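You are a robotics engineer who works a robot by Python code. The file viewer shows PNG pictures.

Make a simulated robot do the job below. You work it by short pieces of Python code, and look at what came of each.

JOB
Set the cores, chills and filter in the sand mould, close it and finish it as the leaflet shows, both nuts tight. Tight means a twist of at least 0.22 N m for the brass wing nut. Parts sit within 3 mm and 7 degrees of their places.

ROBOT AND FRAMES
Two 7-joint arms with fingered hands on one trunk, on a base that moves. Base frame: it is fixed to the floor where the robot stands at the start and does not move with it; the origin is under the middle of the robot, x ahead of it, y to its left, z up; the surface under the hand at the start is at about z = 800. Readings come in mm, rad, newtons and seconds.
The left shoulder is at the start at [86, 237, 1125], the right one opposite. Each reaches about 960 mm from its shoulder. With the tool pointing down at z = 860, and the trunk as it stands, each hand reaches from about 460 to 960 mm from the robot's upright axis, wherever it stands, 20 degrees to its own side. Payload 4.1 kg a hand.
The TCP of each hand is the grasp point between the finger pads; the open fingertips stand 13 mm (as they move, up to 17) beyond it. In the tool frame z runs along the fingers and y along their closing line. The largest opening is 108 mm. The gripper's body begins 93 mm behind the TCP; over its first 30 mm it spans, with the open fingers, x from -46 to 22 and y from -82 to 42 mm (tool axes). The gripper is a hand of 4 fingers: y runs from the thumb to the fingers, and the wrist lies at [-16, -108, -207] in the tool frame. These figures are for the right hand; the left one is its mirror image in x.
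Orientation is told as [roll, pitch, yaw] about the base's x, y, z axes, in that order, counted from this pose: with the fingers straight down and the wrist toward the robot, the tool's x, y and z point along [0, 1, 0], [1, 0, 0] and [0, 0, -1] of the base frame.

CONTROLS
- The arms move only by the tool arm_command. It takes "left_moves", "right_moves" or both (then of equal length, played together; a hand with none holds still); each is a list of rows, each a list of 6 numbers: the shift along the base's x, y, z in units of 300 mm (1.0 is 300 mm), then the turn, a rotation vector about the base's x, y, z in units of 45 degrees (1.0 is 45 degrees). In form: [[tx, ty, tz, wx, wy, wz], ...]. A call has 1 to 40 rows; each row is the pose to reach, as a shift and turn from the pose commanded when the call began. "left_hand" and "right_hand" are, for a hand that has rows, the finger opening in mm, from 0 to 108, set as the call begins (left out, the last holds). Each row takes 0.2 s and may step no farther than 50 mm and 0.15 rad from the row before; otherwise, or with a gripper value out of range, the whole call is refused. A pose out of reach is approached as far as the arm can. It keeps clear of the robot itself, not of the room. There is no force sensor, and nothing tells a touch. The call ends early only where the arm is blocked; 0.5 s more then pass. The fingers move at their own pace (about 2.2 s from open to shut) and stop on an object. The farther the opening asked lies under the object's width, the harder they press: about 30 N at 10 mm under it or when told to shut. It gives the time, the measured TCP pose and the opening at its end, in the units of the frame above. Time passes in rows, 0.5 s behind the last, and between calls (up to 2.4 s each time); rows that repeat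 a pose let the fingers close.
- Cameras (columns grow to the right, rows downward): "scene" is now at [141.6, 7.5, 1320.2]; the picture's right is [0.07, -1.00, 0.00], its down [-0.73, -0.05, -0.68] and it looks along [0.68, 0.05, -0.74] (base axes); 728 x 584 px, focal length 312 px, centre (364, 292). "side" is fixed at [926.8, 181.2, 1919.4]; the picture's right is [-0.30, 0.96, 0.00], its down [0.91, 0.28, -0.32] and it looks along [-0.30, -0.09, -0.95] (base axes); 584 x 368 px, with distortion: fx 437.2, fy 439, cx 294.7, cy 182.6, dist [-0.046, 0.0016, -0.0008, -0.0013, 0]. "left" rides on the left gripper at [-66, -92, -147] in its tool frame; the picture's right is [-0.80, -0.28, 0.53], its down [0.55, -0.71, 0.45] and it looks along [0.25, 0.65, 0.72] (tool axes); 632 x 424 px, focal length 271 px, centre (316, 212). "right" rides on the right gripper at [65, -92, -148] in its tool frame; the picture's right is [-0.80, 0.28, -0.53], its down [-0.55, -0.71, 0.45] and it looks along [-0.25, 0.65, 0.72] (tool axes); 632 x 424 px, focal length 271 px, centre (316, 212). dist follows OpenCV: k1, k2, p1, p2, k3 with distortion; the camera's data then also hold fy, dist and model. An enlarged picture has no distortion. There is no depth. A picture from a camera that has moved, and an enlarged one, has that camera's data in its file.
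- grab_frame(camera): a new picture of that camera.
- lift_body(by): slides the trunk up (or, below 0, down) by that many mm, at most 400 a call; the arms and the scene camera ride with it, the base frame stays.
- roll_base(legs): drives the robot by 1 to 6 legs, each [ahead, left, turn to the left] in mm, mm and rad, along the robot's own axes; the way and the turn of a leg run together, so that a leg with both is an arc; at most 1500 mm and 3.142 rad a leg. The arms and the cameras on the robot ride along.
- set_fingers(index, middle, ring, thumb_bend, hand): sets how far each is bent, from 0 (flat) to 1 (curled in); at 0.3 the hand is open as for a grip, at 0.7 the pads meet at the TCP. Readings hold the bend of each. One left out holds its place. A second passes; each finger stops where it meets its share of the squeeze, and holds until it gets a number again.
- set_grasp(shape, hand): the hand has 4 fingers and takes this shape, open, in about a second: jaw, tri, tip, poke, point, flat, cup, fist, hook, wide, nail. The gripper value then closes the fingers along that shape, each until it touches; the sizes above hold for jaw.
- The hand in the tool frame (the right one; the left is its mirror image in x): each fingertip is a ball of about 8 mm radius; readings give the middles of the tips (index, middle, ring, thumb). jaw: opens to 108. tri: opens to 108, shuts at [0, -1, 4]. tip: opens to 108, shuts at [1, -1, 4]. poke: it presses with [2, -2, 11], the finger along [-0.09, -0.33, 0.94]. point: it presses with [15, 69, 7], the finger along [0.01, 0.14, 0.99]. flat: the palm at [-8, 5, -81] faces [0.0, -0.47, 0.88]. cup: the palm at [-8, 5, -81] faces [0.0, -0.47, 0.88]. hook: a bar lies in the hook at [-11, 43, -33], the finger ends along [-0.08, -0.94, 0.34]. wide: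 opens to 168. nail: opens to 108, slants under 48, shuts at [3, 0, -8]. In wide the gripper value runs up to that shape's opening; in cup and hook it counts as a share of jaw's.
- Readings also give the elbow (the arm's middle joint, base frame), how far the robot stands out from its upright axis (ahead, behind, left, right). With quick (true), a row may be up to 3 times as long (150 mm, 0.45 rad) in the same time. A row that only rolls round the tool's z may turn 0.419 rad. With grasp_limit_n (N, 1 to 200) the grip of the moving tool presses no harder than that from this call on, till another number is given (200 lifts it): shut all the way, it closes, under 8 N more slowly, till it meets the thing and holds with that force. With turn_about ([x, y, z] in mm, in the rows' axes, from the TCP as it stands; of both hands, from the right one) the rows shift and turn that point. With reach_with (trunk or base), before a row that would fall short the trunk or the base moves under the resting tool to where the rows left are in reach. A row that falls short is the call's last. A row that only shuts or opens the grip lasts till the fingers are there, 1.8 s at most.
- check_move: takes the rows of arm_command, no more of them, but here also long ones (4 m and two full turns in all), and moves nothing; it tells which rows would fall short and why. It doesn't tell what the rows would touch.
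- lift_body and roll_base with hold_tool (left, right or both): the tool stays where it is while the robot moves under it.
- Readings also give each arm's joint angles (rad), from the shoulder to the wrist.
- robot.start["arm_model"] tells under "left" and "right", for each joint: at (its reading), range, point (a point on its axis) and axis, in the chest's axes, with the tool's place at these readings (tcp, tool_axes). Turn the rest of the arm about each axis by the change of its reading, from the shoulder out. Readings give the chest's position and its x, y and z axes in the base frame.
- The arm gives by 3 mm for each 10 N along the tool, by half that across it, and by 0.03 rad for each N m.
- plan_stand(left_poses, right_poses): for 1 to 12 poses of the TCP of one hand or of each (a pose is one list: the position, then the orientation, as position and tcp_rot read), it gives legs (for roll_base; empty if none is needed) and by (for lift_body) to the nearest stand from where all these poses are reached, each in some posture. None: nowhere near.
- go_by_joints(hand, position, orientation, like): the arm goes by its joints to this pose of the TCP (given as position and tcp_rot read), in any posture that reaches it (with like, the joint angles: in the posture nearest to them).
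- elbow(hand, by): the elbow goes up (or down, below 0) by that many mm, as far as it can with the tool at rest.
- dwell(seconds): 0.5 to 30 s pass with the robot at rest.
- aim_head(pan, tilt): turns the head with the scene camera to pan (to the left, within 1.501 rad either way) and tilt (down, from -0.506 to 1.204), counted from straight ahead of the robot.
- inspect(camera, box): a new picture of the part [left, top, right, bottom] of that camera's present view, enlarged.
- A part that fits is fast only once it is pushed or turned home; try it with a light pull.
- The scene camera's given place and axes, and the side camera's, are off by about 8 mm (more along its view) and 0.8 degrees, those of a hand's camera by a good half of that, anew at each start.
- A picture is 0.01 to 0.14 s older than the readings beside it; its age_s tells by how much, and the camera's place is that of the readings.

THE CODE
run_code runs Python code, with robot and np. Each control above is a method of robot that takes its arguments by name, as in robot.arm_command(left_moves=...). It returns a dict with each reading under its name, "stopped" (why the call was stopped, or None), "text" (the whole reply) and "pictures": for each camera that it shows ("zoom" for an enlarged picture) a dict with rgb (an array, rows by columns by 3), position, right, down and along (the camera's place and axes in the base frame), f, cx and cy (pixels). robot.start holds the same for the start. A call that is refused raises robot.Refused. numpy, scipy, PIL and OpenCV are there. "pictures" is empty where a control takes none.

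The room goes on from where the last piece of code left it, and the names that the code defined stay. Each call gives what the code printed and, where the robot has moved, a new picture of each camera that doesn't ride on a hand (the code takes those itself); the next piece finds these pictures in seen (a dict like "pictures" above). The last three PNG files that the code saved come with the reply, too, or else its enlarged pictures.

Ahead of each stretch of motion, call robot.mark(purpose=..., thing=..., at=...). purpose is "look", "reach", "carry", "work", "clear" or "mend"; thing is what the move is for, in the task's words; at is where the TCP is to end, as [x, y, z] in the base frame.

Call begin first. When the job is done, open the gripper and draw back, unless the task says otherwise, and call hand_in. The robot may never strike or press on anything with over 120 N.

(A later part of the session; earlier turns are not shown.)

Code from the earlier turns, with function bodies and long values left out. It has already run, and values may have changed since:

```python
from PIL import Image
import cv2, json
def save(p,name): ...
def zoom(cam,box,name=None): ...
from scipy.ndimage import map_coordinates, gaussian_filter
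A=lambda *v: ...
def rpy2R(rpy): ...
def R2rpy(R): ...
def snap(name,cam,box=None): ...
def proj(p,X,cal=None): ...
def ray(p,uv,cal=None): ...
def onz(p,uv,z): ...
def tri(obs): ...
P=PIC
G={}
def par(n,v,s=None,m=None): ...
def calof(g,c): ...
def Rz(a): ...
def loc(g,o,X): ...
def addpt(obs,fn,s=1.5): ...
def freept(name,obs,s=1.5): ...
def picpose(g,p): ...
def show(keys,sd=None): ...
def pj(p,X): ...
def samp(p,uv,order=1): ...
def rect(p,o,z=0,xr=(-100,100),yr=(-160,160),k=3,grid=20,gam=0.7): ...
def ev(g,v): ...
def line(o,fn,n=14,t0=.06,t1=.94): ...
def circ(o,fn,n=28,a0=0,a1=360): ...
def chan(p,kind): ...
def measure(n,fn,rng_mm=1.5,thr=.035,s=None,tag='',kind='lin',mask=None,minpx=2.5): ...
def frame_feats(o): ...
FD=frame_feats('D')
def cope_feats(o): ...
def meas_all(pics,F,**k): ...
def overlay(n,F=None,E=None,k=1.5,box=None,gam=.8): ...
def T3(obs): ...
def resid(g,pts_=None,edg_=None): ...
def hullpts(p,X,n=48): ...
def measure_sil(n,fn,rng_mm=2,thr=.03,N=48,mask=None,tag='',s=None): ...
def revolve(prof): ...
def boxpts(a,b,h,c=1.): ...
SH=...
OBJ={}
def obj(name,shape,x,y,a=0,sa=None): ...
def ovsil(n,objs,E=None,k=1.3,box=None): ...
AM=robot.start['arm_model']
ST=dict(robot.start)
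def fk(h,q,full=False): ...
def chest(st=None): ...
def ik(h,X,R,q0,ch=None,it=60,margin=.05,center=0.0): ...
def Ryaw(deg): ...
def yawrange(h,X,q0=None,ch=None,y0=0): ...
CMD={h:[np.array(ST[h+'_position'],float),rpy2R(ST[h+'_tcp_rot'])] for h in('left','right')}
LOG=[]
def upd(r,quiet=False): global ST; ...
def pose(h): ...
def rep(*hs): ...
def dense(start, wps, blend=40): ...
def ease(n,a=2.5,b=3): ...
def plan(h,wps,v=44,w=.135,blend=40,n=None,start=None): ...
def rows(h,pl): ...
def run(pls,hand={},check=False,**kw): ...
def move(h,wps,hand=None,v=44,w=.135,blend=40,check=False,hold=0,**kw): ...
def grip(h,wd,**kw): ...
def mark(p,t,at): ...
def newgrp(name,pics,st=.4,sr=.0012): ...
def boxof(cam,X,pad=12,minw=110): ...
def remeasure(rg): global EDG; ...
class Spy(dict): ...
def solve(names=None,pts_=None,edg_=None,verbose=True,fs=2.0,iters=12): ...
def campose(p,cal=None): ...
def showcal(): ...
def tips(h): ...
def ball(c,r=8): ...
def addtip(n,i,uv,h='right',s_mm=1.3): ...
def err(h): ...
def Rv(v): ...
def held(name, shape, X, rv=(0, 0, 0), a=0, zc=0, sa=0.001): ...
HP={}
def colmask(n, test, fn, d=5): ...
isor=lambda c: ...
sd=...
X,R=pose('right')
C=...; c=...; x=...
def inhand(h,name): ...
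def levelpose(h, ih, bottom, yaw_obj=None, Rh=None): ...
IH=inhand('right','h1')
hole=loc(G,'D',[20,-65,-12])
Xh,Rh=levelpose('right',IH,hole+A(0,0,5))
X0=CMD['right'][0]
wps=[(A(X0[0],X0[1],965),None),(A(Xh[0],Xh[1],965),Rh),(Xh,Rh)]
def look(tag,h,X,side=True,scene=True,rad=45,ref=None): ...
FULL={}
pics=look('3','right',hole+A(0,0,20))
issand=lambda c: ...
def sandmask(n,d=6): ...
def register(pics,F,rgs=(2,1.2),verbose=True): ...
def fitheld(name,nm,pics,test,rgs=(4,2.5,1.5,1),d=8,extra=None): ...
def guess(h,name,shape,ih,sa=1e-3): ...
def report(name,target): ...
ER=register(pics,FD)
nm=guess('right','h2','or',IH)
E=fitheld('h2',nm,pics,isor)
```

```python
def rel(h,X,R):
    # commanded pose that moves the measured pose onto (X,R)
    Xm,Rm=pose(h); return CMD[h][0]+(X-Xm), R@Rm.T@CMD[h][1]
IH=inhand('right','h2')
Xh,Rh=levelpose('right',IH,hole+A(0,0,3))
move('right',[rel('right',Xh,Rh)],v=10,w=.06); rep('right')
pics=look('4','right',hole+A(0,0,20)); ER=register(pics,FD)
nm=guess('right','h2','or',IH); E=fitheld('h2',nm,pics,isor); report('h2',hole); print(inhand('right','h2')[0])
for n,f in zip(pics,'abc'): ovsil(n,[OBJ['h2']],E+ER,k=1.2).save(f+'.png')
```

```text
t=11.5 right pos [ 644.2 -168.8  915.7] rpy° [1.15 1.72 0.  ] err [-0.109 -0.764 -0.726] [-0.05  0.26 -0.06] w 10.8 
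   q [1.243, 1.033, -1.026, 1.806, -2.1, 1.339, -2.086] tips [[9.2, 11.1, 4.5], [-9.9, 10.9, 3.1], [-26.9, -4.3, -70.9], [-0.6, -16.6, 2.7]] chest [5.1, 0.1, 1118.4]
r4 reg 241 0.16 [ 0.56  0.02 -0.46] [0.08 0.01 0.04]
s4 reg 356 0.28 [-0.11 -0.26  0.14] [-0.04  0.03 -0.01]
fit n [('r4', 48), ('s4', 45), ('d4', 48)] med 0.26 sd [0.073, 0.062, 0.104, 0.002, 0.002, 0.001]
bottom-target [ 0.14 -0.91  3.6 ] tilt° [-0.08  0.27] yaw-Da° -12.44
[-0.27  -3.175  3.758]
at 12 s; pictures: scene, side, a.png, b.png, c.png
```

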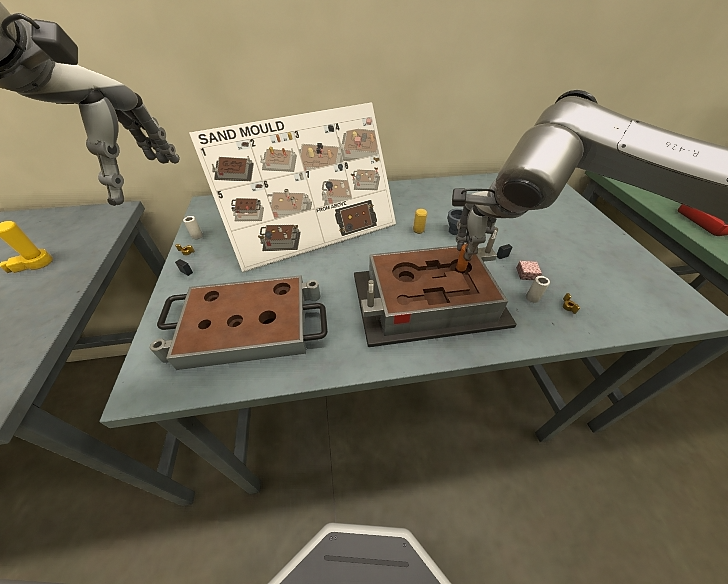

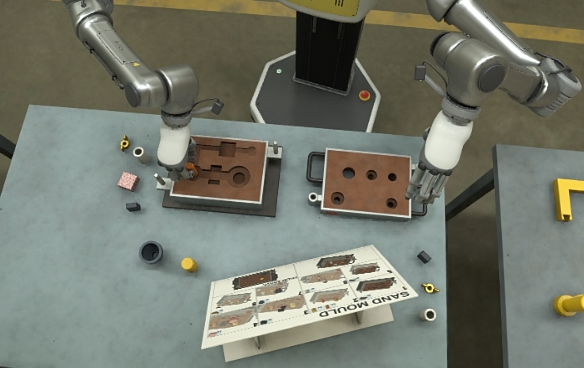

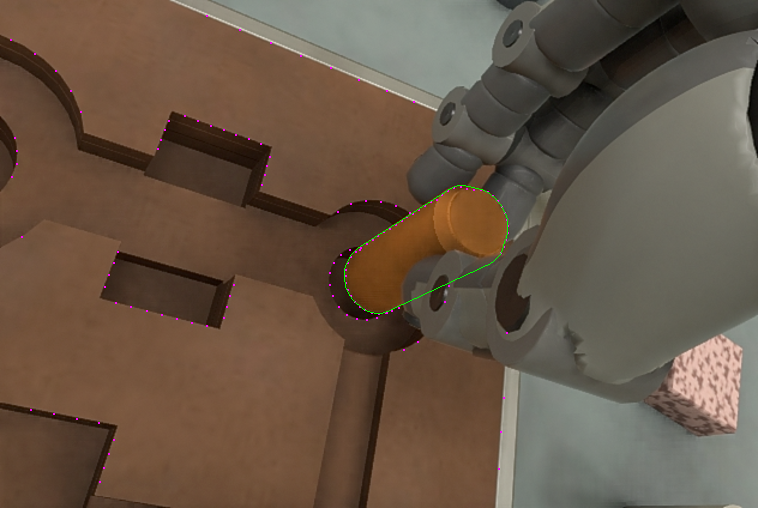

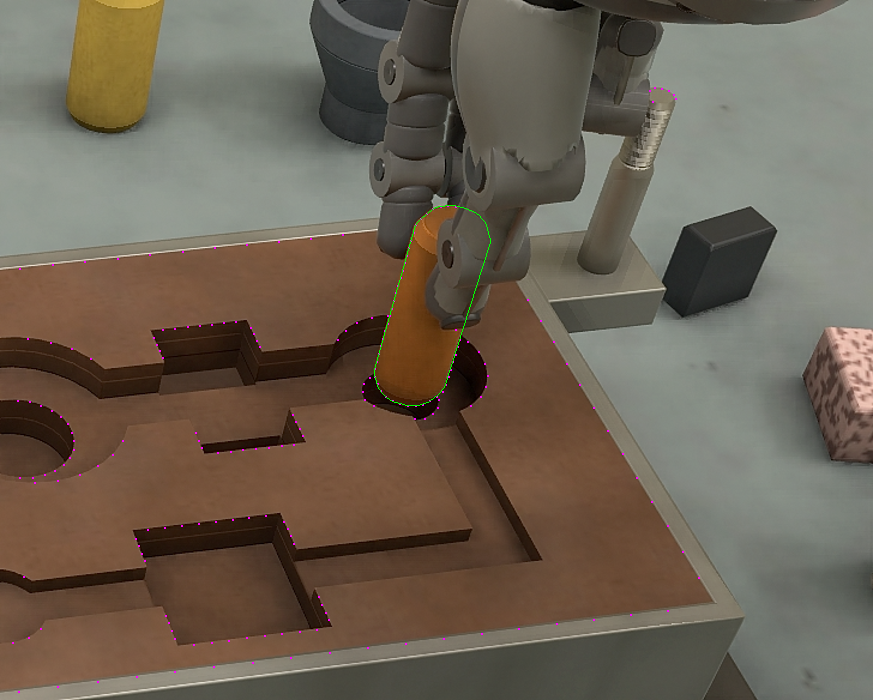

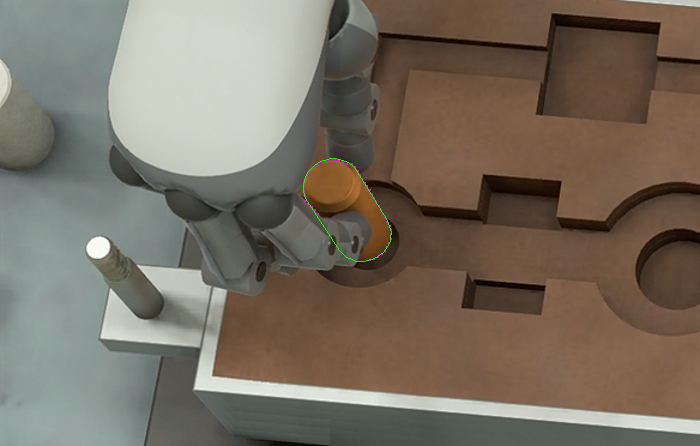

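```python
def depthscan(n,ptsfn,zs):
    p=P[n]; v=[samp(p,pj(p,ptsfn(z))).mean() for z in zs]; v=np.array(v); d=np.gradient(v,zs); 
    return [(float(zs[i].round(1)),float(d[i].round(1))) for i in range(1,len(zs)-1) if abs(d[i])>=abs(d[i-1]) and abs(d[i])>abs(d[i+1]) and abs(d[i])>3]
zs=np.arange(3,-40,-.25); t=np.radians(np.linspace(-40,0,9))
for n in('s_drag','s4','r_drag','r4f'):
    print(n,'big',depthscan(n,lambda z:loc(G,'D',np.stack([20+15.8*np.cos(t),50+15.8*np.sin(t),0*t+z],1)),zs))
    print(n,'chill',depthscan(n,lambda z:loc(G,'D',[[46.1,y,z] for y in np.linspace(-18,-8,8)]),zs))
    print(n,'filter',depthscan(n,lambda z:loc(G,'D',[[-31.4,y,z] for y in np.linspace(0,20,8)]),zs))
for n in('s_cope',):
    print(n,'sl',depthscan(n,lambda z:loc(G,'C',np.stack([20-14.6*np.cos(t+.2),-10-14.6*np.sin(t+.2),0*t+z],1)),zs))
    print(n,'cup',depthscan(n,lambda z:loc(G,'C',np.stack([-52-17.6*np.cos(t+.2),75-17.6*np.sin(t+.2),0*t+z],1)),zs))
```

```text
s_drag big [(2.0, 14.2), (1.0, -45.9), (0.0, 5.4), (-0.8, -4.3), (-10.5, -5.6), (-11.8, 62.4), (-12.8, -7.1), (-18.2, -16.9), (-19.2, 17.0), (-24.8, 11.7), (-25.5, -43.6), (-26.5, 4.4)]
s_drag chill [(1.2, -9.5), (0.2, 79.1), (-0.8, -8.0), (-4.5, -18.5), (-5.2, 20.0), (-11.0, 14.8), (-11.8, -13.3), (-12.8, 3.4), (-17.5, 4.4), (-18.5, -35.0), (-19.8, 3.8), (-25.8, 5.4), (-26.8, -45.0), (-28.0, 4.8), (-38.2, -3.6)]
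s_drag filter [(1.2, -10.1), (0.2, 70.1), (-0.8, -7.0), (-4.5, -18.6), (-5.2, 20.1), (-10.8, 9.1), (-11.5, -52.6), (-12.8, 6.5)]
s4 big [(1.8, 9.0), (1.0, -59.3), (-1.5, -3.2), (-11.0, -9.5), (-11.8, 84.3), (-18.8, -21.8), (-19.2, 25.1), (-25.0, 17.4), (-25.5, -48.5), (-26.5, 4.9), (-39.2, 12.0)]
s4 chill [(1.0, -9.5), (0.2, 88.7), (-4.8, -23.4), (-5.2, 22.5), (-11.2, 18.3), (-11.8, -16.3), (-18.8, -48.6), (-19.5, 7.2), (-27.0, -51.5), (-27.8, 5.7), (-38.5, -7.3)]
s4 filter [(1.2, -5.5), (0.2, 122.5), (-4.5, -26.5), (-5.2, 16.0), (-11.0, 11.6), (-11.8, -86.2), (-33.0, -8.9), (-33.5, 3.4), (-38.5, -5.9)]
r_drag big [(-11.8, 23.0), (-25.0, -9.9)]
r_drag chill [(0.2, 25.8), (-3.2, -4.3), (-5.8, 3.7), (-18.0, -11.1)]
r_drag filter [(0.2, 17.5), (-3.5, -3.5), (-4.8, 6.4), (-9.5, -10.5), (-11.5, -10.5)]
r4f big [(-11.8, 21.2), (-25.0, -9.4)]
r4f chill [(0.2, 25.3), (-3.8, -3.5), (-5.8, 3.4), (-18.2, -11.2)]
r4f filter [(1.0, 8.5), (-8.2, -4.9), (-9.0, -4.9), (-10.0, -5.2)]
s_cope sl [(1.5, -9.5), (0.2, 57.1), (-1.0, -6.0), (-10.2, 3.2), (-11.5, -22.5), (-13.0, 3.0), (-20.5, 8.9), (-23.8, -3.0), (-25.5, -3.9), (-27.0, -4.7), (-28.2, -6.0), (-29.8, -10.9), (-31.2, -13.0)]
s_cope cup [(1.2, -12.2), (0.2, 70.4), (-1.0, -6.3), (-10.2, 4.7), (-11.5, -32.8), (-20.2, -3.4), (-22.0, 13.8), (-23.5, 3.0), (-26.0, 4.8), (-27.0, -3.5), (-29.2, -3.8), (-31.0, -5.9), (-34.2, -8.1), (-35.5, -20.1)]
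at 12 s; pictures: none, as the robot has not moved
```

```python
X0=CMD['right'][0].copy(); d=A(-.14,.9,0)
move('right',[(X0+d+A(0,0,-2.5),None),(X0+d+A(0,0,-18),None)],v=5,blend=1); rep('right')
pics=look('5','right',hole+A(0,0,15)); ER=register(pics,FD)
def abovez(n,fn,z,test,d=8):
    m0=colmask(n,test,fn,d); return m0
nm=guess('right','h2','or',inh:=IH); 
def fit_top(name,nm,pics,test,zmin,rgs=(3,2,1.2),d=8):
    # as fitheld, but only outline points whose ray meets the part above zmin
    for rg in rgs:
        E=[]
        for n in pics:
            m0=colmask(n,test,OBJ[name],d); X,R,zc=HP[name](G)
            def m(u,n=n,m0=m0):
                c,dd=ray(P[n],u); k=np.cross(dd,R[:,2]); s=np.linalg.lstsq(np.c_[R[:,2],-dd],c-X,rcond=None)[0]
                return m0(u) and (X+R[:,2]*s[0])[2]>zmin
            e=measure_sil(n,OBJ[name],rg,mask=m,N=80)
            if e: E.append(e)
        sd=solve(nm,[],E,verbose=False)
    r=resid(G,[],E); print('fit n',[(e['pic'],len(e['uv'])) for e in E],'med',np.median(abs(r)).round(2),'sd',[round(float(sd[k]),3) for k in nm])
    return E
E=fit_top('h2',nm,pics,isor,G['Dz']-6); report('h2',loc(G,'D',[20,-65,-26]))
for n,f in zip(pics[:2],'abc'): ovsil(n,[OBJ['h2']],E,k=1.2).save(f+'.png')
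```

```text
t=13.2 right pos [ 642.6 -168.8  899.1] rpy° [1.15 1.72 0.  ] err [-1.569 -1.664  0.674] [-0.05  0.26 -0.06] w 10.6 
   q [1.22, 1.023, -1.04, 1.806, -2.128, 1.319, -2.073] tips [[8.7, 9.9, 4.6], [-9.9, 10.9, 3.1], [-26.9, -4.3, -70.9], [-0.6, -16.6, 2.7]] chest [5.0, 0.1, 1118.4]
r5 reg 217 0.19 [-0.15  0.52 -1.02] [ 0.05  0.07 -0.06]
s5 reg 350 0.3 [-0.25 -0.35  0.06] [-0.03  0.03  0.02]
fit n [('r5', 35), ('s5', 26), ('d5', 43)] med 0.28 sd [0.066, 0.066, 0.122, 0.002, 0.003, 0.001]
bottom-target [-0.76  0.72  0.19] tilt° [0.71 0.66] yaw-Da° -12.44
at 13 s; pictures: scene, side, a.png, b.png
```

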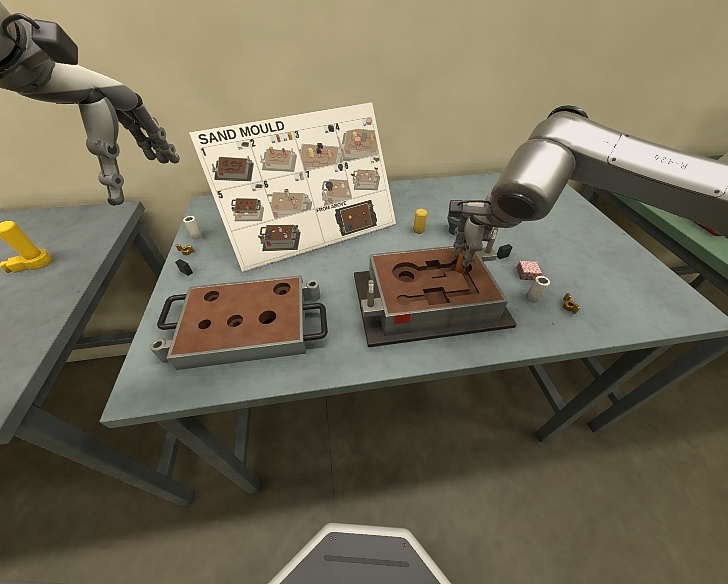

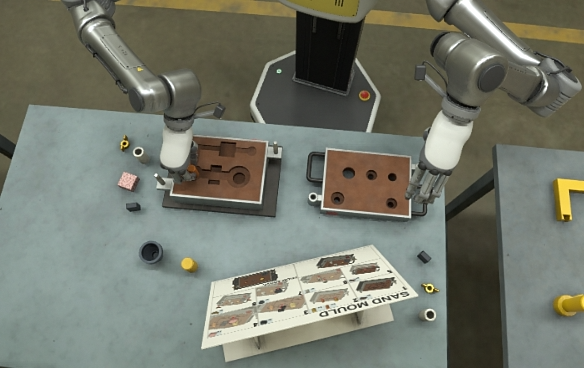

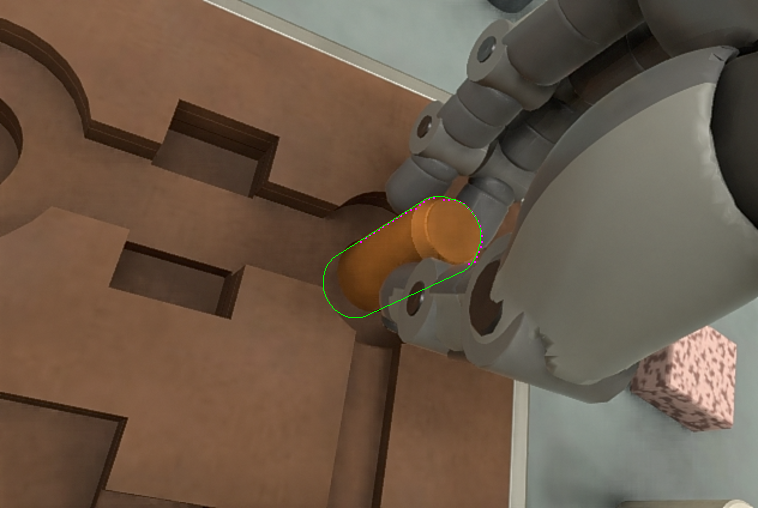

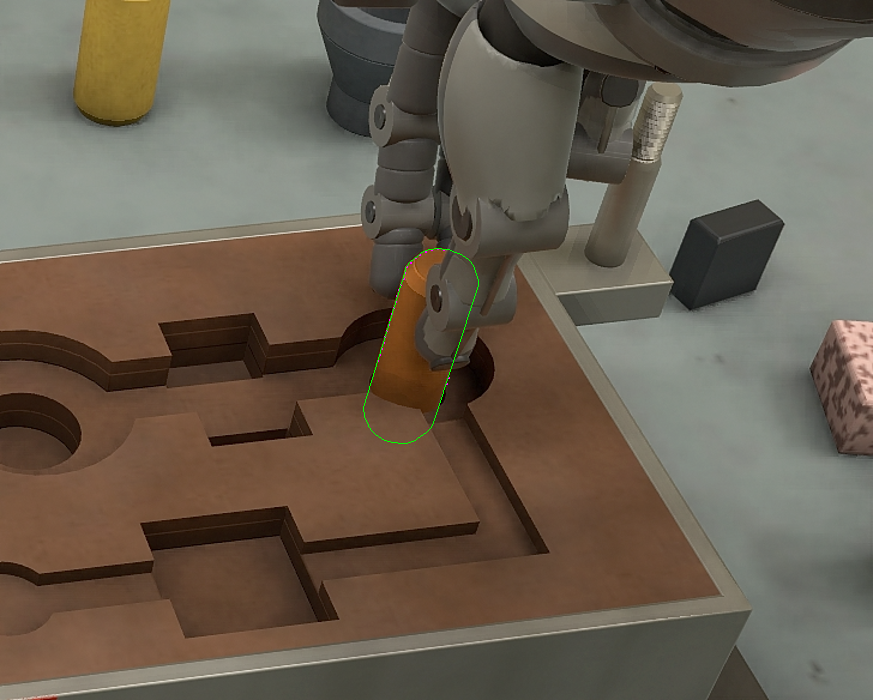

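```python
X0=CMD['right'][0].copy()
mark('clear','orange core',X0+A(0,0,60))
grip('right',38)
Rg=Ryaw(-10); gp=A(G['YEx'],G['YEy'],G['T']+46)-Rg@A(-.4,-2.5,3.8)+A(1,.7,.7)
wps=[(X0+A(0,0,55),None),(gp+A(0,0,85),Rg),(gp,Rg)]
print(move('right',wps,check=True))
mark('reach','yellow core',gp)
move('right',wps,hand=58,blend=[25,45],hold=1); rep('right')
pics=look('6','right',A(G['YEx'],G['YEy'],G['T']+35))
for n,f in zip(pics,'abc'): ovsil(n,[OBJ['YE']],k=1.2).save(f+'.png')
X,R=pose('right'); print(R.T@(A(G['YEx'],G['YEy'],G['T']+46)-X))
```

```text
every row is in reach
right fingertips at the last pose, as now bent (base frame): [[889.0, -98.0, 848.0], [884.0, -117.0, 849.0], [849.0, -128.0, 913.0], [832.0, -99.0, 850.0]]
t=17.7 right pos [ 861.3 -102.2  852.1] rpy° [ 0.06  0.11 -9.91] err [-0.038 -0.733 -1.212] [0.08 0.1  0.09] w 55.6 
   q [1.393, 0.468, -1.101, 0.723, -2.19, 1.082, -2.36] tips [[9.1, 37.9, 5.6], [-10.2, 36.6, 3.9], [-27.0, -7.5, -59.8], [-3.6, -36.5, 3.7]] chest [5.3, 1.9, 1119.0]
[-0.533 -3.448  3.295]
at 18 s; pictures: scene, side, a.png, b.png, c.png
```

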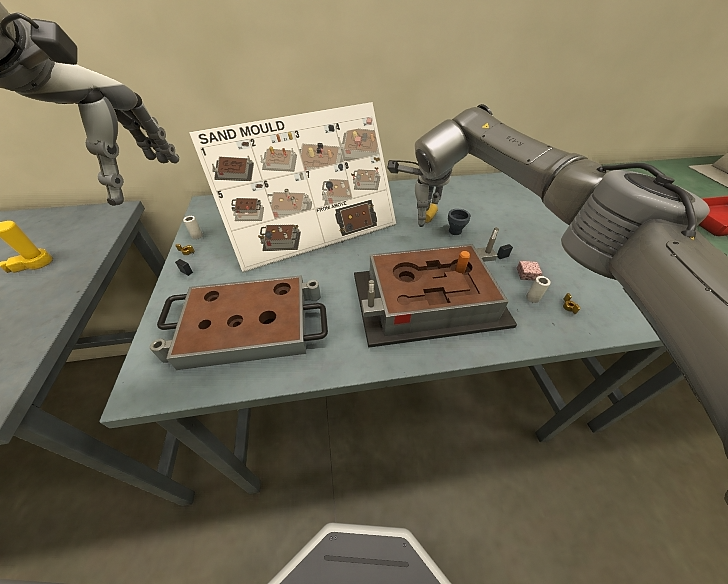

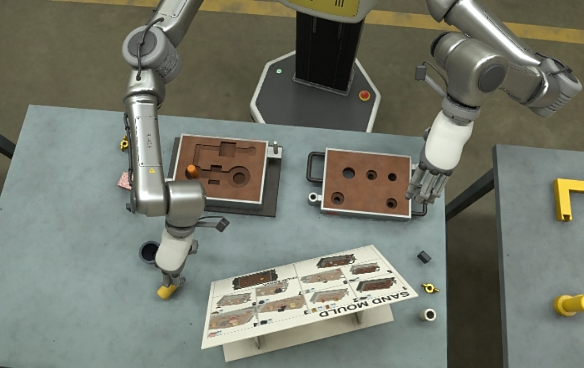

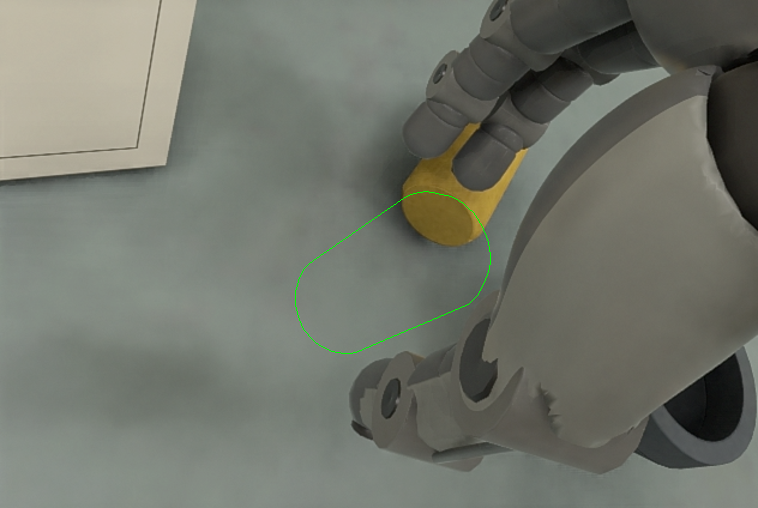

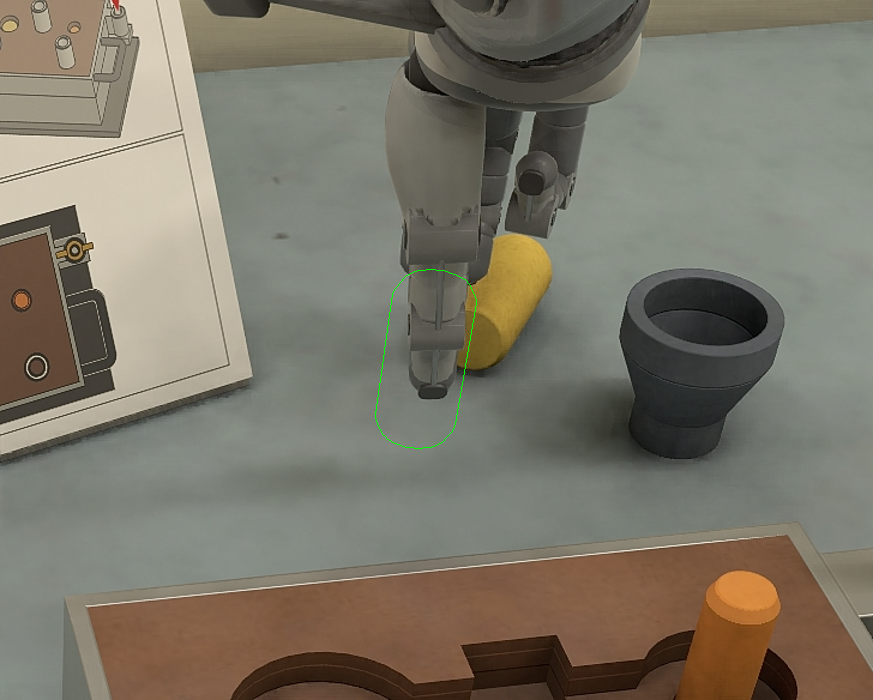

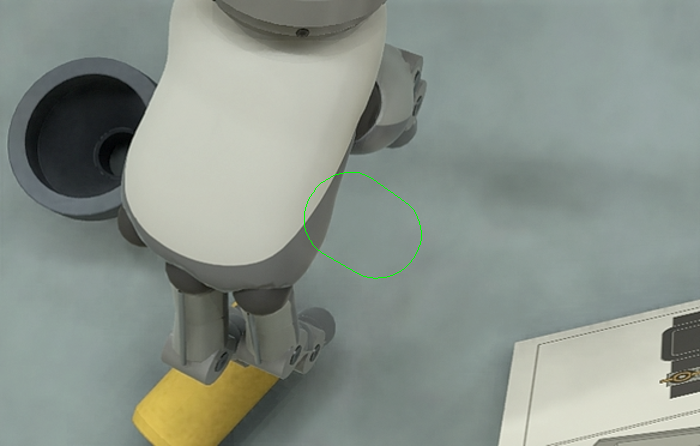

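```python
snap('d6b','side',[125,255,222,317]); snap('r6b','right',[290,180,440,290])
isye=lambda c:c[0]>1.05*c[1] and c[2]<.5*c[1] and c[0]<1.5*c[1]
print(onz(P['r6'],A(437,218)/1.2,G['T']+15),onz(P['s6'],A(525,262)/1.2,G['T']+15))
par('YLx',925);par('YLy',-132);par('YLa',np.radians(-33))
def ylpose(g):
    a=g['YLa']; return A(g['YLx'],g['YLy'],g['T']+15),A([0,-np.sin(a),np.cos(a)],[0,np.cos(a),np.sin(a)],[-1,0,0])
OBJ['YL']=lambda g:(SH['ye'](g)-A(0,0,30))@ylpose(g)[1].T+ylpose(g)[0]
for rg in (8,5,3,1.5):
    E=[e for n in('r6b','s6','d6b') for e in [measure_sil(n,OBJ['YL'],rg,mask=colmask(n,isye,OBJ['YL'],6),N=64)] if e]; sd=solve(['YLx','YLy','YLa'],[],E)
show(['YLx','YLy','YLa'],sd); print(np.degrees(G['YLa']))
for n,f in zip(('r6b','s6','d6b'),'abc'): ovsil(n,[OBJ['YL'],OBJ['CU']],E,k=1.2).save(f+'.png')
print(LOG[-1]['text'])
```

```text
[ 891.449 -124.653  817.812] [ 951.296 -149.92   817.812]
it 11 n 45 rms 7.24 med 3.43
it 7 n 41 rms 3.08 med 0.89
it 4 n 38 rms 1.51 med 0.9
it 3 n 39 rms 1.21 med 0.68
YLx=922.58±0.18, YLy=-135.21±0.097, YLa=-0.4158±0.0038
-23.822832295994324
clock: 17.7
left_position: [555.0, 339.4, 1097.4]
left_tcp_rot: [-0.001, 0.001, -0.001]
left_gripper_width: 107.5
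left_shape: jaw
left_bend: [0.3, 0.3, 0.3, 0.3]
left_fingertips: [[-9.2, 61.3, 4.4], [9.5, 62.4, 3.4], [28.7, 61.5, 0.0], [6.8, -60.8, 2.2]]
left_joint angles: [0.85, 1.258, -0.195, 2.293, 1.286, -1.803, 0.986]
left_elbow: [274.8, 570.0, 1098.5]
right_position: [861.3, -102.2, 852.1]
right_tcp_rot: [0.001, 0.002, -0.173]
right_gripper_width: 55.6
right_shape: tri
right_bend: [0.48, 0.48, 0.95, 0.5]
right_fingertips: [[9.1, 37.9, 5.6], [-10.2, 36.6, 3.9], [-27.0, -7.5, -59.8], [-3.6, -36.5, 3.7]]
right_joint angles: [1.393, 0.468, -1.101, 0.723, -2.19, 1.082, -2.36]
right_elbow: [467.6, -286.6, 1097.9]
right joints allow a turn about the tool's z of: [0.524, -0.349]
trunk travel left (down, up): [-625.0, 315.0]
robot x, y, heading: [1.5, 1.0, -0.003]
stands out: [932.0, 289.0, 652.0, 359.0]
chest position: [5.3, 1.9, 1119.0]
chest axes: [[1.0, 0.0001, -0.0047], [-0.0001, 1.0, -0.0012], [0.0047, 0.0012, 1.0]]
head pan, tilt: [0.073, 0.824]
at 19 s; pictures: a.png, b.png, c.png
```

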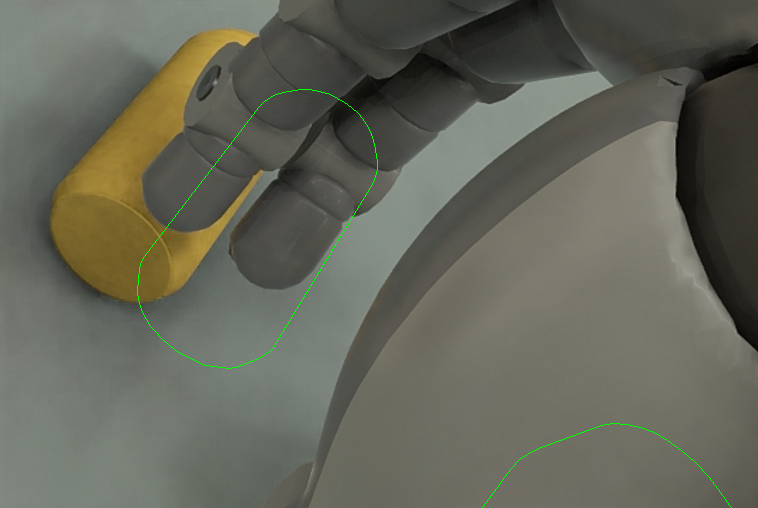

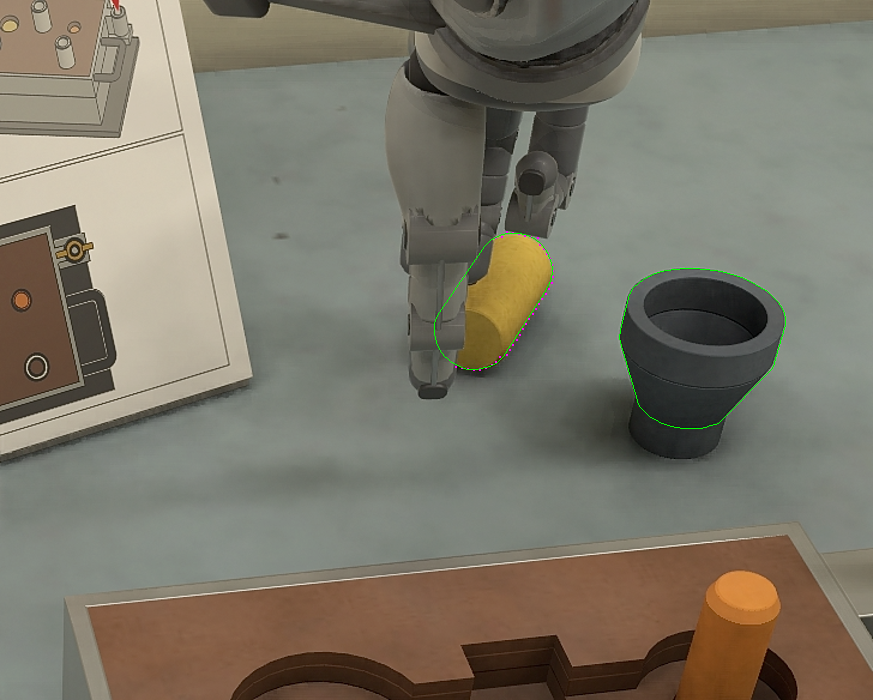

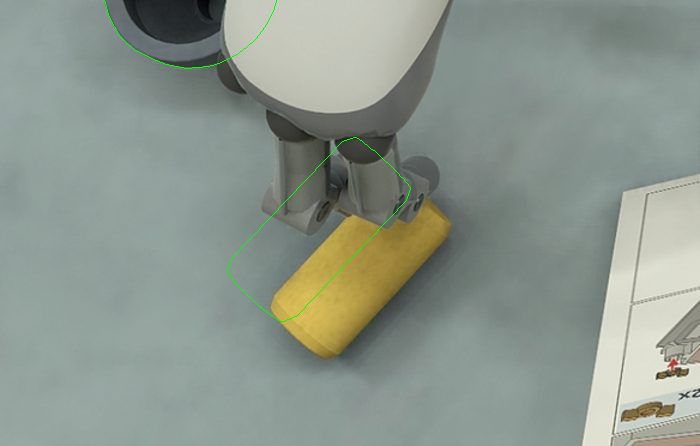

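```python
snap('d6c','side',[125,255,262,342]); snap('r6c','right',[230,130,440,290]); snap('s6c','scene',[370,160,492,258])
par('YLx',931);par('YLy',-117)
for rg in (10,8,5,3,1.5):
    E=[e for n in('r6c','s6c','d6c') for e in [measure_sil(n,OBJ['YL'],rg,mask=colmask(n,isye,OBJ['YL'],6),N=64)] if e]; sd=solve(['YLx','YLy','YLa'],[],E)
show(['YLx','YLy','YLa'],sd); print(np.degrees(G['YLa']))
for n,f in zip(('r6c','s6c','d6c'),'abc'): ovsil(n,[OBJ['YL'],OBJ['CU']],E,k=1.2).save(f+'.png')
```

```text
it 11 n 119 rms 10.73 med 2.53
it 11 n 122 rms 6.92 med 2.4
it 11 n 119 rms 4.87 med 1.86
it 11 n 122 rms 2.51 med 1.26
it 11 n 117 rms 1.81 med 1.05
YLx=929.59±0.079, YLy=-116.15±0.052, YLa=-0.4097±0.0018
-23.474603670752597
at 19 s; pictures: a.png, b.png, c.png
```

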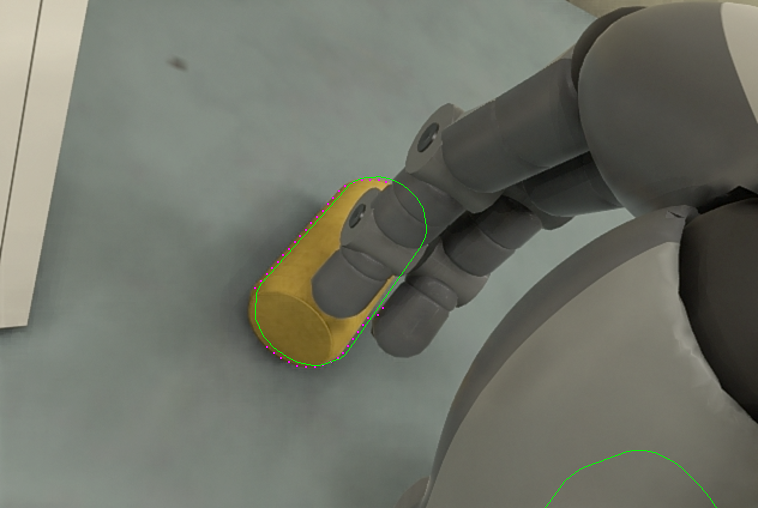

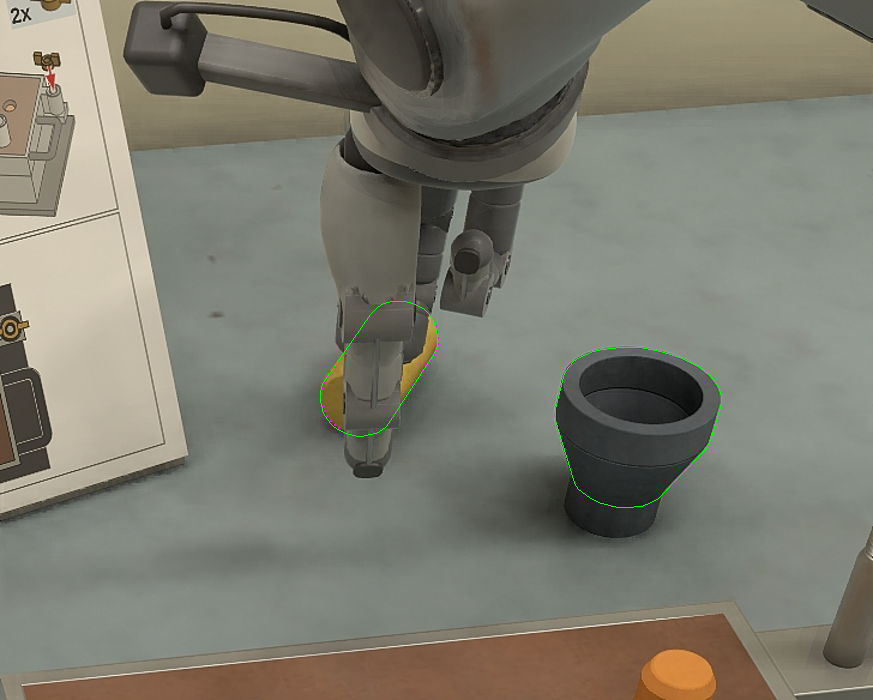

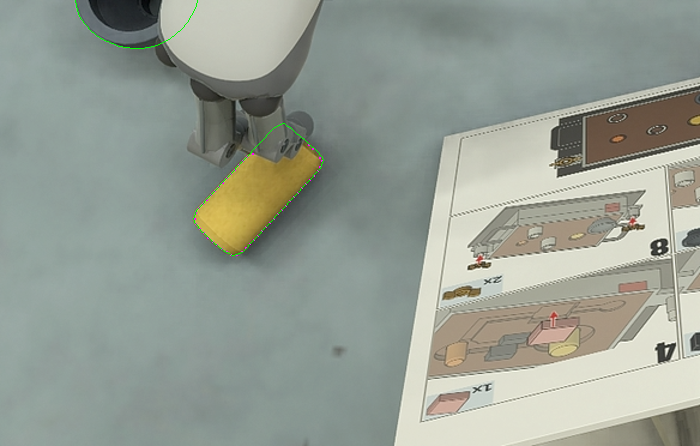

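```python
def Ry(a): return Rv([0,a,0])
def Rx(a): return Rv([a,0,0])
rs=np.random.RandomState(1)
def iks(h,X,R,ch=None,n=24):
    rg=np.array(AM[h]['range']); sol=[]
    for k in range(n):
        q0=rg[:,0]+rs.rand(7)*(rg[:,1]-rg[:,0]); q0[:4]=A(1.2,.9,-1.0,1.5)+rs.randn(4)*.3
        q,e=ik(h,X,R,q0,ch,it=80,center=.15)
        if e<1.5:
            m=np.minimum(q-rg[:,0],rg[:,1]-q).min(); key=(q[5]>0,q[4]>0,q[6]>0); sol.append((key,m,q))
    best={}
    for key,m,q in sol:
        if key not in best or m>best[key][0]: best[key]=(m,q)
    return best
a=G['YLa']; u=A(np.cos(a),np.sin(a),0); gpc=A(G['YLx'],G['YLy'],G['T']+15)+u*14
c,C=chest()
for dx,dz in((0,0),(0,-100),(100,0),(100,-100),(180,0),(180,-100)):
    for th in(0,20,35,45):
        R=Ryaw(np.degrees(a)+90)@Ry(np.radians(th)); b=iks('right',gpc,R,(c+A(dx,0,dz),C),n=10)
        print(dx,dz,th,[(round(m,2),q.round(2).tolist()) for m,q in b.values()])
```

```text
0 0 0 []
0 0 20 []
0 0 35 []
0 0 45 []
0 -100 0 []
0 -100 20 []
0 -100 35 []
0 -100 45 []
100 0 0 []
100 0 20 []
100 0 35 []
100 0 45 []
100 -100 0 [(np.float64(0.5), [1.57, 0.1, 1.95, 0.55, 2.18, 1.47, 1.56]), (np.float64(0.6), [1.43, 0.45, -0.86, 0.63, 1.65, -1.26, -0.8])]
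100 -100 20 []
100 -100 35 []
100 -100 45 []
180 0 0 [(np.float64(1.03), [1.18, 0.7, -1.07, 1.29, 1.62, -0.98, -0.48]), (np.float64(0.87), [1.36, 0.72, -1.62, 0.9, -0.75, 0.8, 2.06])]
180 0 20 [(np.float64(0.07), [1.52, 0.28, -2.46, 0.16, -2.79, -1.38, -1.12]), (np.float64(0.61), [1.23, 0.45, -0.73, 0.69, 1.71, -1.4, -0.72]), (np.float64(0.21), [1.36, 0.43, -2.04, 0.25, -0.07, 1.33, 1.88]), (np.float64(0.35), [1.44, 0.05, 2.02, 0.63, 2.18, 1.66, 1.59])]
180 0 35 []
180 0 45 []
180 -100 0 [(np.float64(0.93), [1.31, 0.77, -1.05, 1.35, 1.7, -1.08, -0.4]), (np.float64(0.83), [1.5, 0.8, -1.6, 0.96, -0.78, 0.91, 2.17])]
180 -100 20 [(np.float64(0.38), [1.45, 0.56, -1.61, 0.41, -0.52, 1.38, 2.07]), (np.float64(0.08), [1.75, 0.39, -2.49, 0.44, -2.77, -1.35, -1.09]), (np.float64(0.58), [1.35, 0.57, -0.87, 0.84, 1.89, -1.42, -0.58])]
180 -100 35 []
180 -100 45 []
at 19 s; pictures: none, as the robot has not moved
```

```python
snap('r6e','right',[285,205,390,275]); snap('d6e','side',[120,258,217,320])
def facemap(n,c,e1,e2,r=13,N=260):
    s=np.linspace(-r,r,N); X,Y=np.meshgrid(s,s); W=c+X[...,None]*e1+Y[...,None]*e2
    v=samp(P[n],pj(P[n],W),3)[...,:2].mean(-1); m=(X**2+Y**2<(r-1)**2).astype(float)
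    v=gaussian_filter(v,3); bg=gaussian_filter(v*m,30)/(gaussian_filter(m,30)+1e-6); h=(v/bg-1)*m
    return h
def toim(h,s=None): return np.clip(128+h/(s or 3*h[h!=0].std())*127,0,255).astype(np.uint8)
top=A(G['YEx'],G['YEy'],G['T']+60)
newgrp('g6r',['r6','r6b','r6c','r6e','r6f'],1.,.002)
nm=['YLx','YLy','YLa']+[f'g6r:{i}' for i in range(6)]
for rg in (3,2,1.2):
    E=[e for n in('r6c','s6c','d6c','r6e','d6e') for e in [measure_sil(n,OBJ['YL'],rg,mask=colmask(n,isye,OBJ['YL'],6),N=64)] if e]; sd=solve(nm,[],E)
show(nm)
Xc,Rl=ylpose(G); u=Rl[:,2]; ne=Xc-30*u
ims=[toim(facemap(n,top,A(0,-1,0),A(-1,0,0))) for n in('d_far','s_far','l_drag')]+[toim(facemap(n,ne,-np.cross([0,0,1],u),A(0,0,-1))) for n in('r6e','r6c')]
Image.fromarray(np.hstack(ims)).save('a.png'); save(P['r6e'],'b.png'); save(P['d6e'],'c.png')
```

```text
it 11 n 197 rms 1.42 med 0.36
it 11 n 206 rms 1.07 med 0.32
it 11 n 206 rms 0.72 med 0.29
YLx=929.58, YLy=-116.39, YLa=-0.4029, g6r:0=1.59, g6r:1=-0.20, g6r:2=-0.60, g6r:3=0.00, g6r:4=0.00, g6r:5=-0.00
at 19 s; pictures: a.png, b.png, c.png
```

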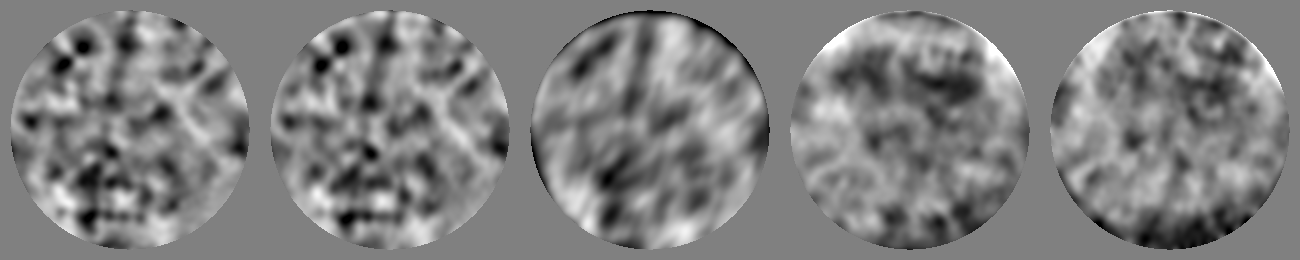

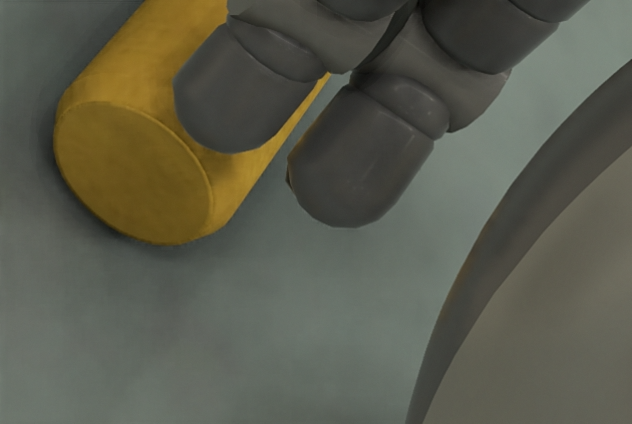

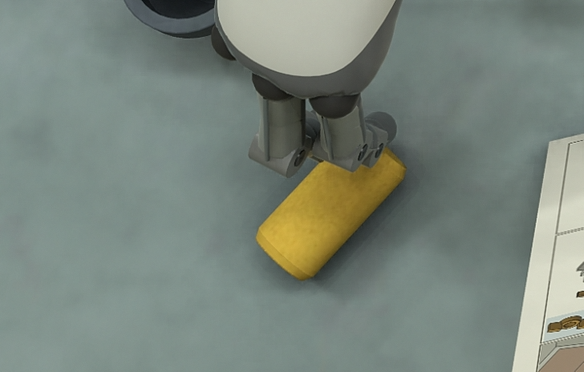

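```python
from scipy.ndimage import rotate as ndrot
acc=np.mean([snap('tmp','right',[290,218,350,258])['rgb'].astype(float) for _ in range(6)],0); P['tmp']['rgb']=acc; P['tmp']['grp']='g6r'
TOPREF=(facemap('d_far',top,A(0,-1,0),A(-1,0,0))+facemap('s_far',top,A(0,-1,0),A(-1,0,0)))/2
def hp(h,r=105):
    N=len(h); Y,X=np.mgrid[:N,:N]-N/2; m=(X**2+Y**2<r*r)*1.; return (h-gaussian_filter(h*m,14)/(gaussian_filter(m,14)+1e-6))*m
def rotcorr(a,b):
    a=hp(a); b=hp(b); out=[]
    for ang in range(0,360,4):
        r=ndrot(a,ang,reshape=False,order=1).astype(np.float32); c=cv2.matchTemplate(np.pad(b,14).astype(np.float32),r,cv2.TM_CCORR_NORMED); out.append((round(float(c.max()),2),ang))
    return sorted(out)[::-1][:3],float(np.median([o[0] for o in out]))
nf=facemap('tmp',ne,-np.cross([0,0,1],u),A(0,0,-1))
print('same',rotcorr(TOPREF,nf),'mirror',rotcorr(TOPREF[:,::-1],nf))
Image.fromarray(np.hstack([toim(hp(TOPREF)),toim(hp(nf))])).save('a.png')
for lean in (0,10,15,20,25):
    R=Ryaw(np.degrees(G['YLa']))@Rx(np.radians(-lean)); X=Xc+A(0,0,4)
    print(lean,R[:,2],ik('right',X,R,ST['right_joint angles'],center=.1),move('right',[(X+A(-60,20,50),None),(X+A(0,0,50),R),(X,R)],check=True,blend=5)[:260])
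```

```text
same ([(0.82, 168), (0.65, 164), (0.61, 172)], 0.095) mirror ([(0.3, 136), (0.28, 224), (0.27, 140)], 0.14)
0 [ 0.  0. -1.] (array([ 1.462,  0.19 , -0.368,  0.085, -2.792,  0.935, -2.447]), np.float64(63.92272874093041)) right hand would fall short: row 3, 4, 5, 6 (row 3: joint 4 at its end (1 is at the shoulder); short by 16.0 mm and 0.052 rad; no clear posture reaches the last pose from here; it does with the base 100.0 mm ahead and 0.0 to the left; with reach_with the robot
10 [ 0.16  -0.068 -0.985] (array([ 1.364,  0.228, -0.684,  0.352, -2.812,  0.949, -2.222]), np.float64(20.94700380202033)) right hand would fall short: row 5, 6, 7 (row 5: joint 5 at its end (1 is at the shoulder); short by 21.0 mm and 0.017 rad; another posture of the arm reaches the last pose; with reach_with the robot looks for a place from which the rows are in reach)
right fi
15 [ 0.238 -0.101 -0.966] (array([ 1.448,  0.156, -1.009,  0.137, -2.59 ,  0.79 , -2.159]), np.float64(3.4846176930485346)) every row is in reach
right fingertips at the last pose, as now bent (base frame): [[966.0, -123.0, 826.0], [959.0, -141.0, 827.0], [898.0, -133.0, 878.0], [895.0, -107.0, 809.0]]
20 [ 0.315 -0.134 -0.94 ] (array([ 1.499,  0.186, -1.725,  0.247, -2.099,  0.754, -1.914]), np.float64(0.06849869934320799)) every row is in reach
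right fingertips at the last pose, as now bent (base frame): [[966.0, -123.0, 830.0], [958.0, -140.0, 831.0], [893.0, -131.0, 876.0], [896.0, -108.0, 806.0]]
25 [ 0.389 -0.166 -0.906] (array([ 1.529,  0.204, -1.883,  0.373, -2.166,  0.766, -1.68 ]), np.float64(0.007728058926096104)) every row is in reach
right fingertips at the last pose, as now bent (base frame): [[965.0, -123.0, 833.0], [957.0, -140.0, 834.0], [889.0, -130.0, 873.0], [897.0, -108.0, 803.0]]
at 19 s; pictures: scene, side, a.png
```

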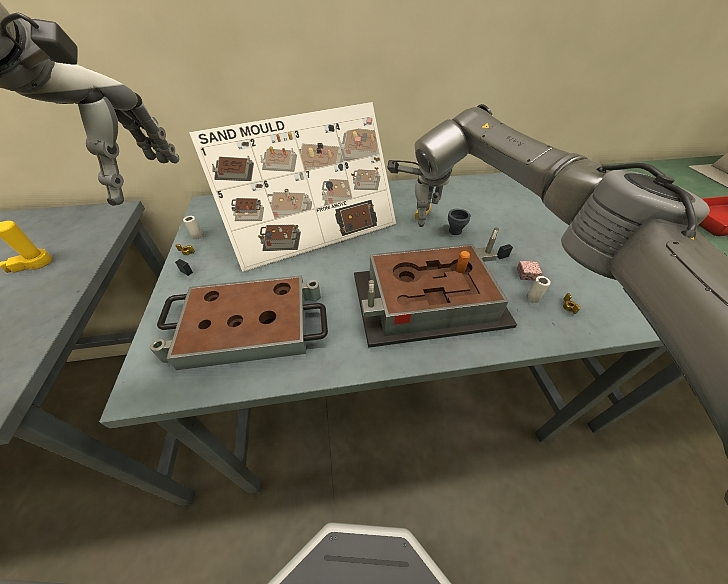

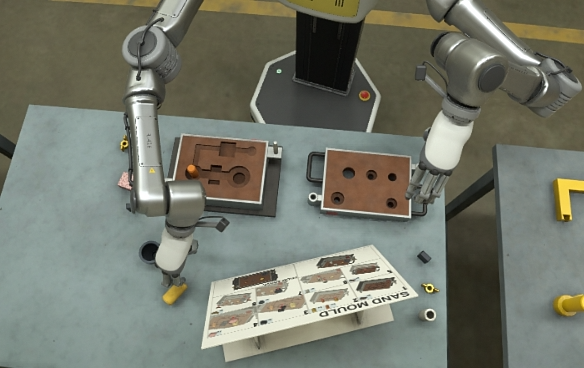

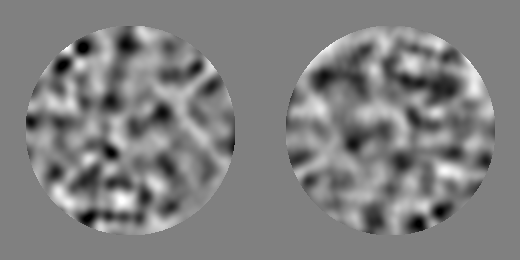

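```python
def sidemap(n,X,R,test):
    p=P[n]; ph=np.radians(np.arange(0,360,.8)); zz=np.arange(-25,25.01,.2); PH,ZZ=np.meshgrid(ph,zz)
    N=np.stack([np.cos(PH),np.sin(PH),0*PH],-1)@R.T; W=X+15*N+ZZ[...,None]*R[:,2]
    c,_=campose(p); d=c-W; d/=np.linalg.norm(d,axis=-1)[...,None]; col=samp(p,pj(p,W),3)
    m=((N*d).sum(-1)>.4)&(col[...,2]<.5*col[...,1])&(col[...,0]>40); m=gaussian_filter(m*1.,3,mode=('nearest','wrap'))>.97
    v=np.log(col[...,:2].mean(-1).clip(1)); f=lambda a,s:gaussian_filter(a,s,mode=('nearest','wrap'))
    h=(f(v*m,2)/(f(m*1.,2)+1e-6)-f(v*m,9)/(f(m*1.,9)+1e-6))*m; h-=h.sum(0)/(m.sum(0)+1e-6)*m
    return np.clip(h,-3*h[m].std(),3*h[m].std())/h[m].std(),m
acc=np.mean([snap('tmp','side',[120,258,217,320])['rgb'].astype(float) for _ in range(5)],0); P['tmp']['rgb']=acc
ref=[sidemap(n,top-A(0,0,30),np.eye(3),isye) for n in('s_far','r1c','d_far')]
hr=sum(h for h,m in ref); mr=sum(m*1. for h,m in ref)>0
for n in ('tmp','s6c'):
  for nm_,Rr in(('far end is top',Rl),('near end is top',Rl@Rx(np.pi))):
    h,m=sidemap(n,Xc,Rr,isye); best=[]
    for s in range(0,450,1):
        for dz in range(-6,7,2):
            h2=np.roll(h,(dz,s),(0,1)); mm=np.roll(m,(dz,s),(0,1))&mr
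            if mm.sum()>3000: best.append((round(float((h2[mm]*hr[mm]).sum()/np.sqrt((h2[mm]**2).sum()*(hr[mm]**2).sum())*np.sqrt(mm.sum()/100)),1),round(s*.8),dz,int(mm.sum())))
    print(n,nm_,sorted(best)[::-1][:3])
Image.fromarray(np.vstack([toim(hr),toim(sidemap('tmp',Xc,Rl,isye)[0])])).save('a.png')
```

```text
numpy/_core/_methods.py:222: RuntimeWarning: Degrees of freedom <= 0 for slice
  ret = _var(a, axis=axis, dtype=dtype, out=out, ddof=ddof,
numpy/_core/_methods.py:180: RuntimeWarning: invalid value encountered in divide
  arrmean = um.true_divide(arrmean, div, out=arrmean,
numpy/_core/_methods.py:214: RuntimeWarning: invalid value encountered in scalar divide
  ret = ret.dtype.type(ret / rcount)
tmp far end is top [(nan, 359, 6, 29119), (nan, 359, 4, 29119), (nan, 359, 2, 29119)]
tmp near end is top [(nan, 359, 6, 28197), (nan, 359, 4, 28197), (nan, 359, 2, 28197)]
s6c far end is top []
s6c near end is top []
code32:8: RuntimeWarning: invalid value encountered in cast
  def toim(h,s=None): return np.clip(128+h/(s or 3*h[h!=0].std())*127,0,255).astype(np.uint8)
at 19 s; pictures: a.png
```

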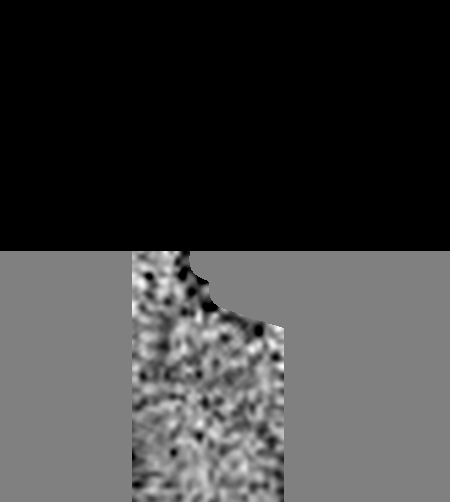

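```python
ref=[sidemap(n,top-A(0,0,30),np.eye(3),isye) for n in('s_far','s3','s4','s5')]
ref=[r for r in ref if np.isfinite(r[0]).all()]; print(len(ref))
hr=sum(h for h,m in ref); mr=sum(m*1. for h,m in ref)>0
for n in ('tmp','r6e'):
  for nm_,Rr in(('far end is top',Rl),('near end is top',Rl@Rx(np.pi))):
    h,m=sidemap(n,Xc,Rr,isye); best=[]
    for s in range(0,450,1):
        for dz in range(-8,9,2):
            h2=np.roll(h,(dz,s),(0,1)); mm=np.roll(m,(dz,s),(0,1))&mr
            if mm.sum()>2000:
                cc=float((h2[mm]*hr[mm]).sum()/np.sqrt((h2[mm]**2).sum()*(hr[mm]**2).sum())); best.append((round(cc*np.sqrt(mm.sum()/100),1),round(cc,2),round(s*.8),dz,int(mm.sum())))
    print(n,nm_,[tuple(map(float,b)) for b in sorted(best)[::-1][:3]])
Image.fromarray(np.vstack([toim(hr),toim(sidemap('tmp',Xc,Rl,isye)[0])])).save('a.png')
```

```text
4
tmp far end is top [(2.3, 0.2, 79.0, -8.0, 13312.0), (2.3, 0.2, 78.0, -8.0, 13814.0), (2.3, 0.2, 78.0, -8.0, 13563.0)]
tmp near end is top [(7.3, 0.52, 13.0, 0.0, 20011.0), (7.1, 0.51, 14.0, 0.0, 19760.0), (7.0, 0.49, 12.0, 0.0, 20262.0)]
r6e far end is top [(2.0, 0.35, 26.0, -6.0, 3206.0), (2.0, 0.35, 25.0, -6.0, 3206.0), (1.9, 0.34, 26.0, -4.0, 3206.0)]
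r6e near end is top [(1.8, 0.35, 264.0, -8.0, 2857.0), (1.8, 0.35, 263.0, -8.0, 2764.0), (1.8, 0.35, 262.0, -8.0, 2671.0)]
at 19 s; pictures: a.png
```

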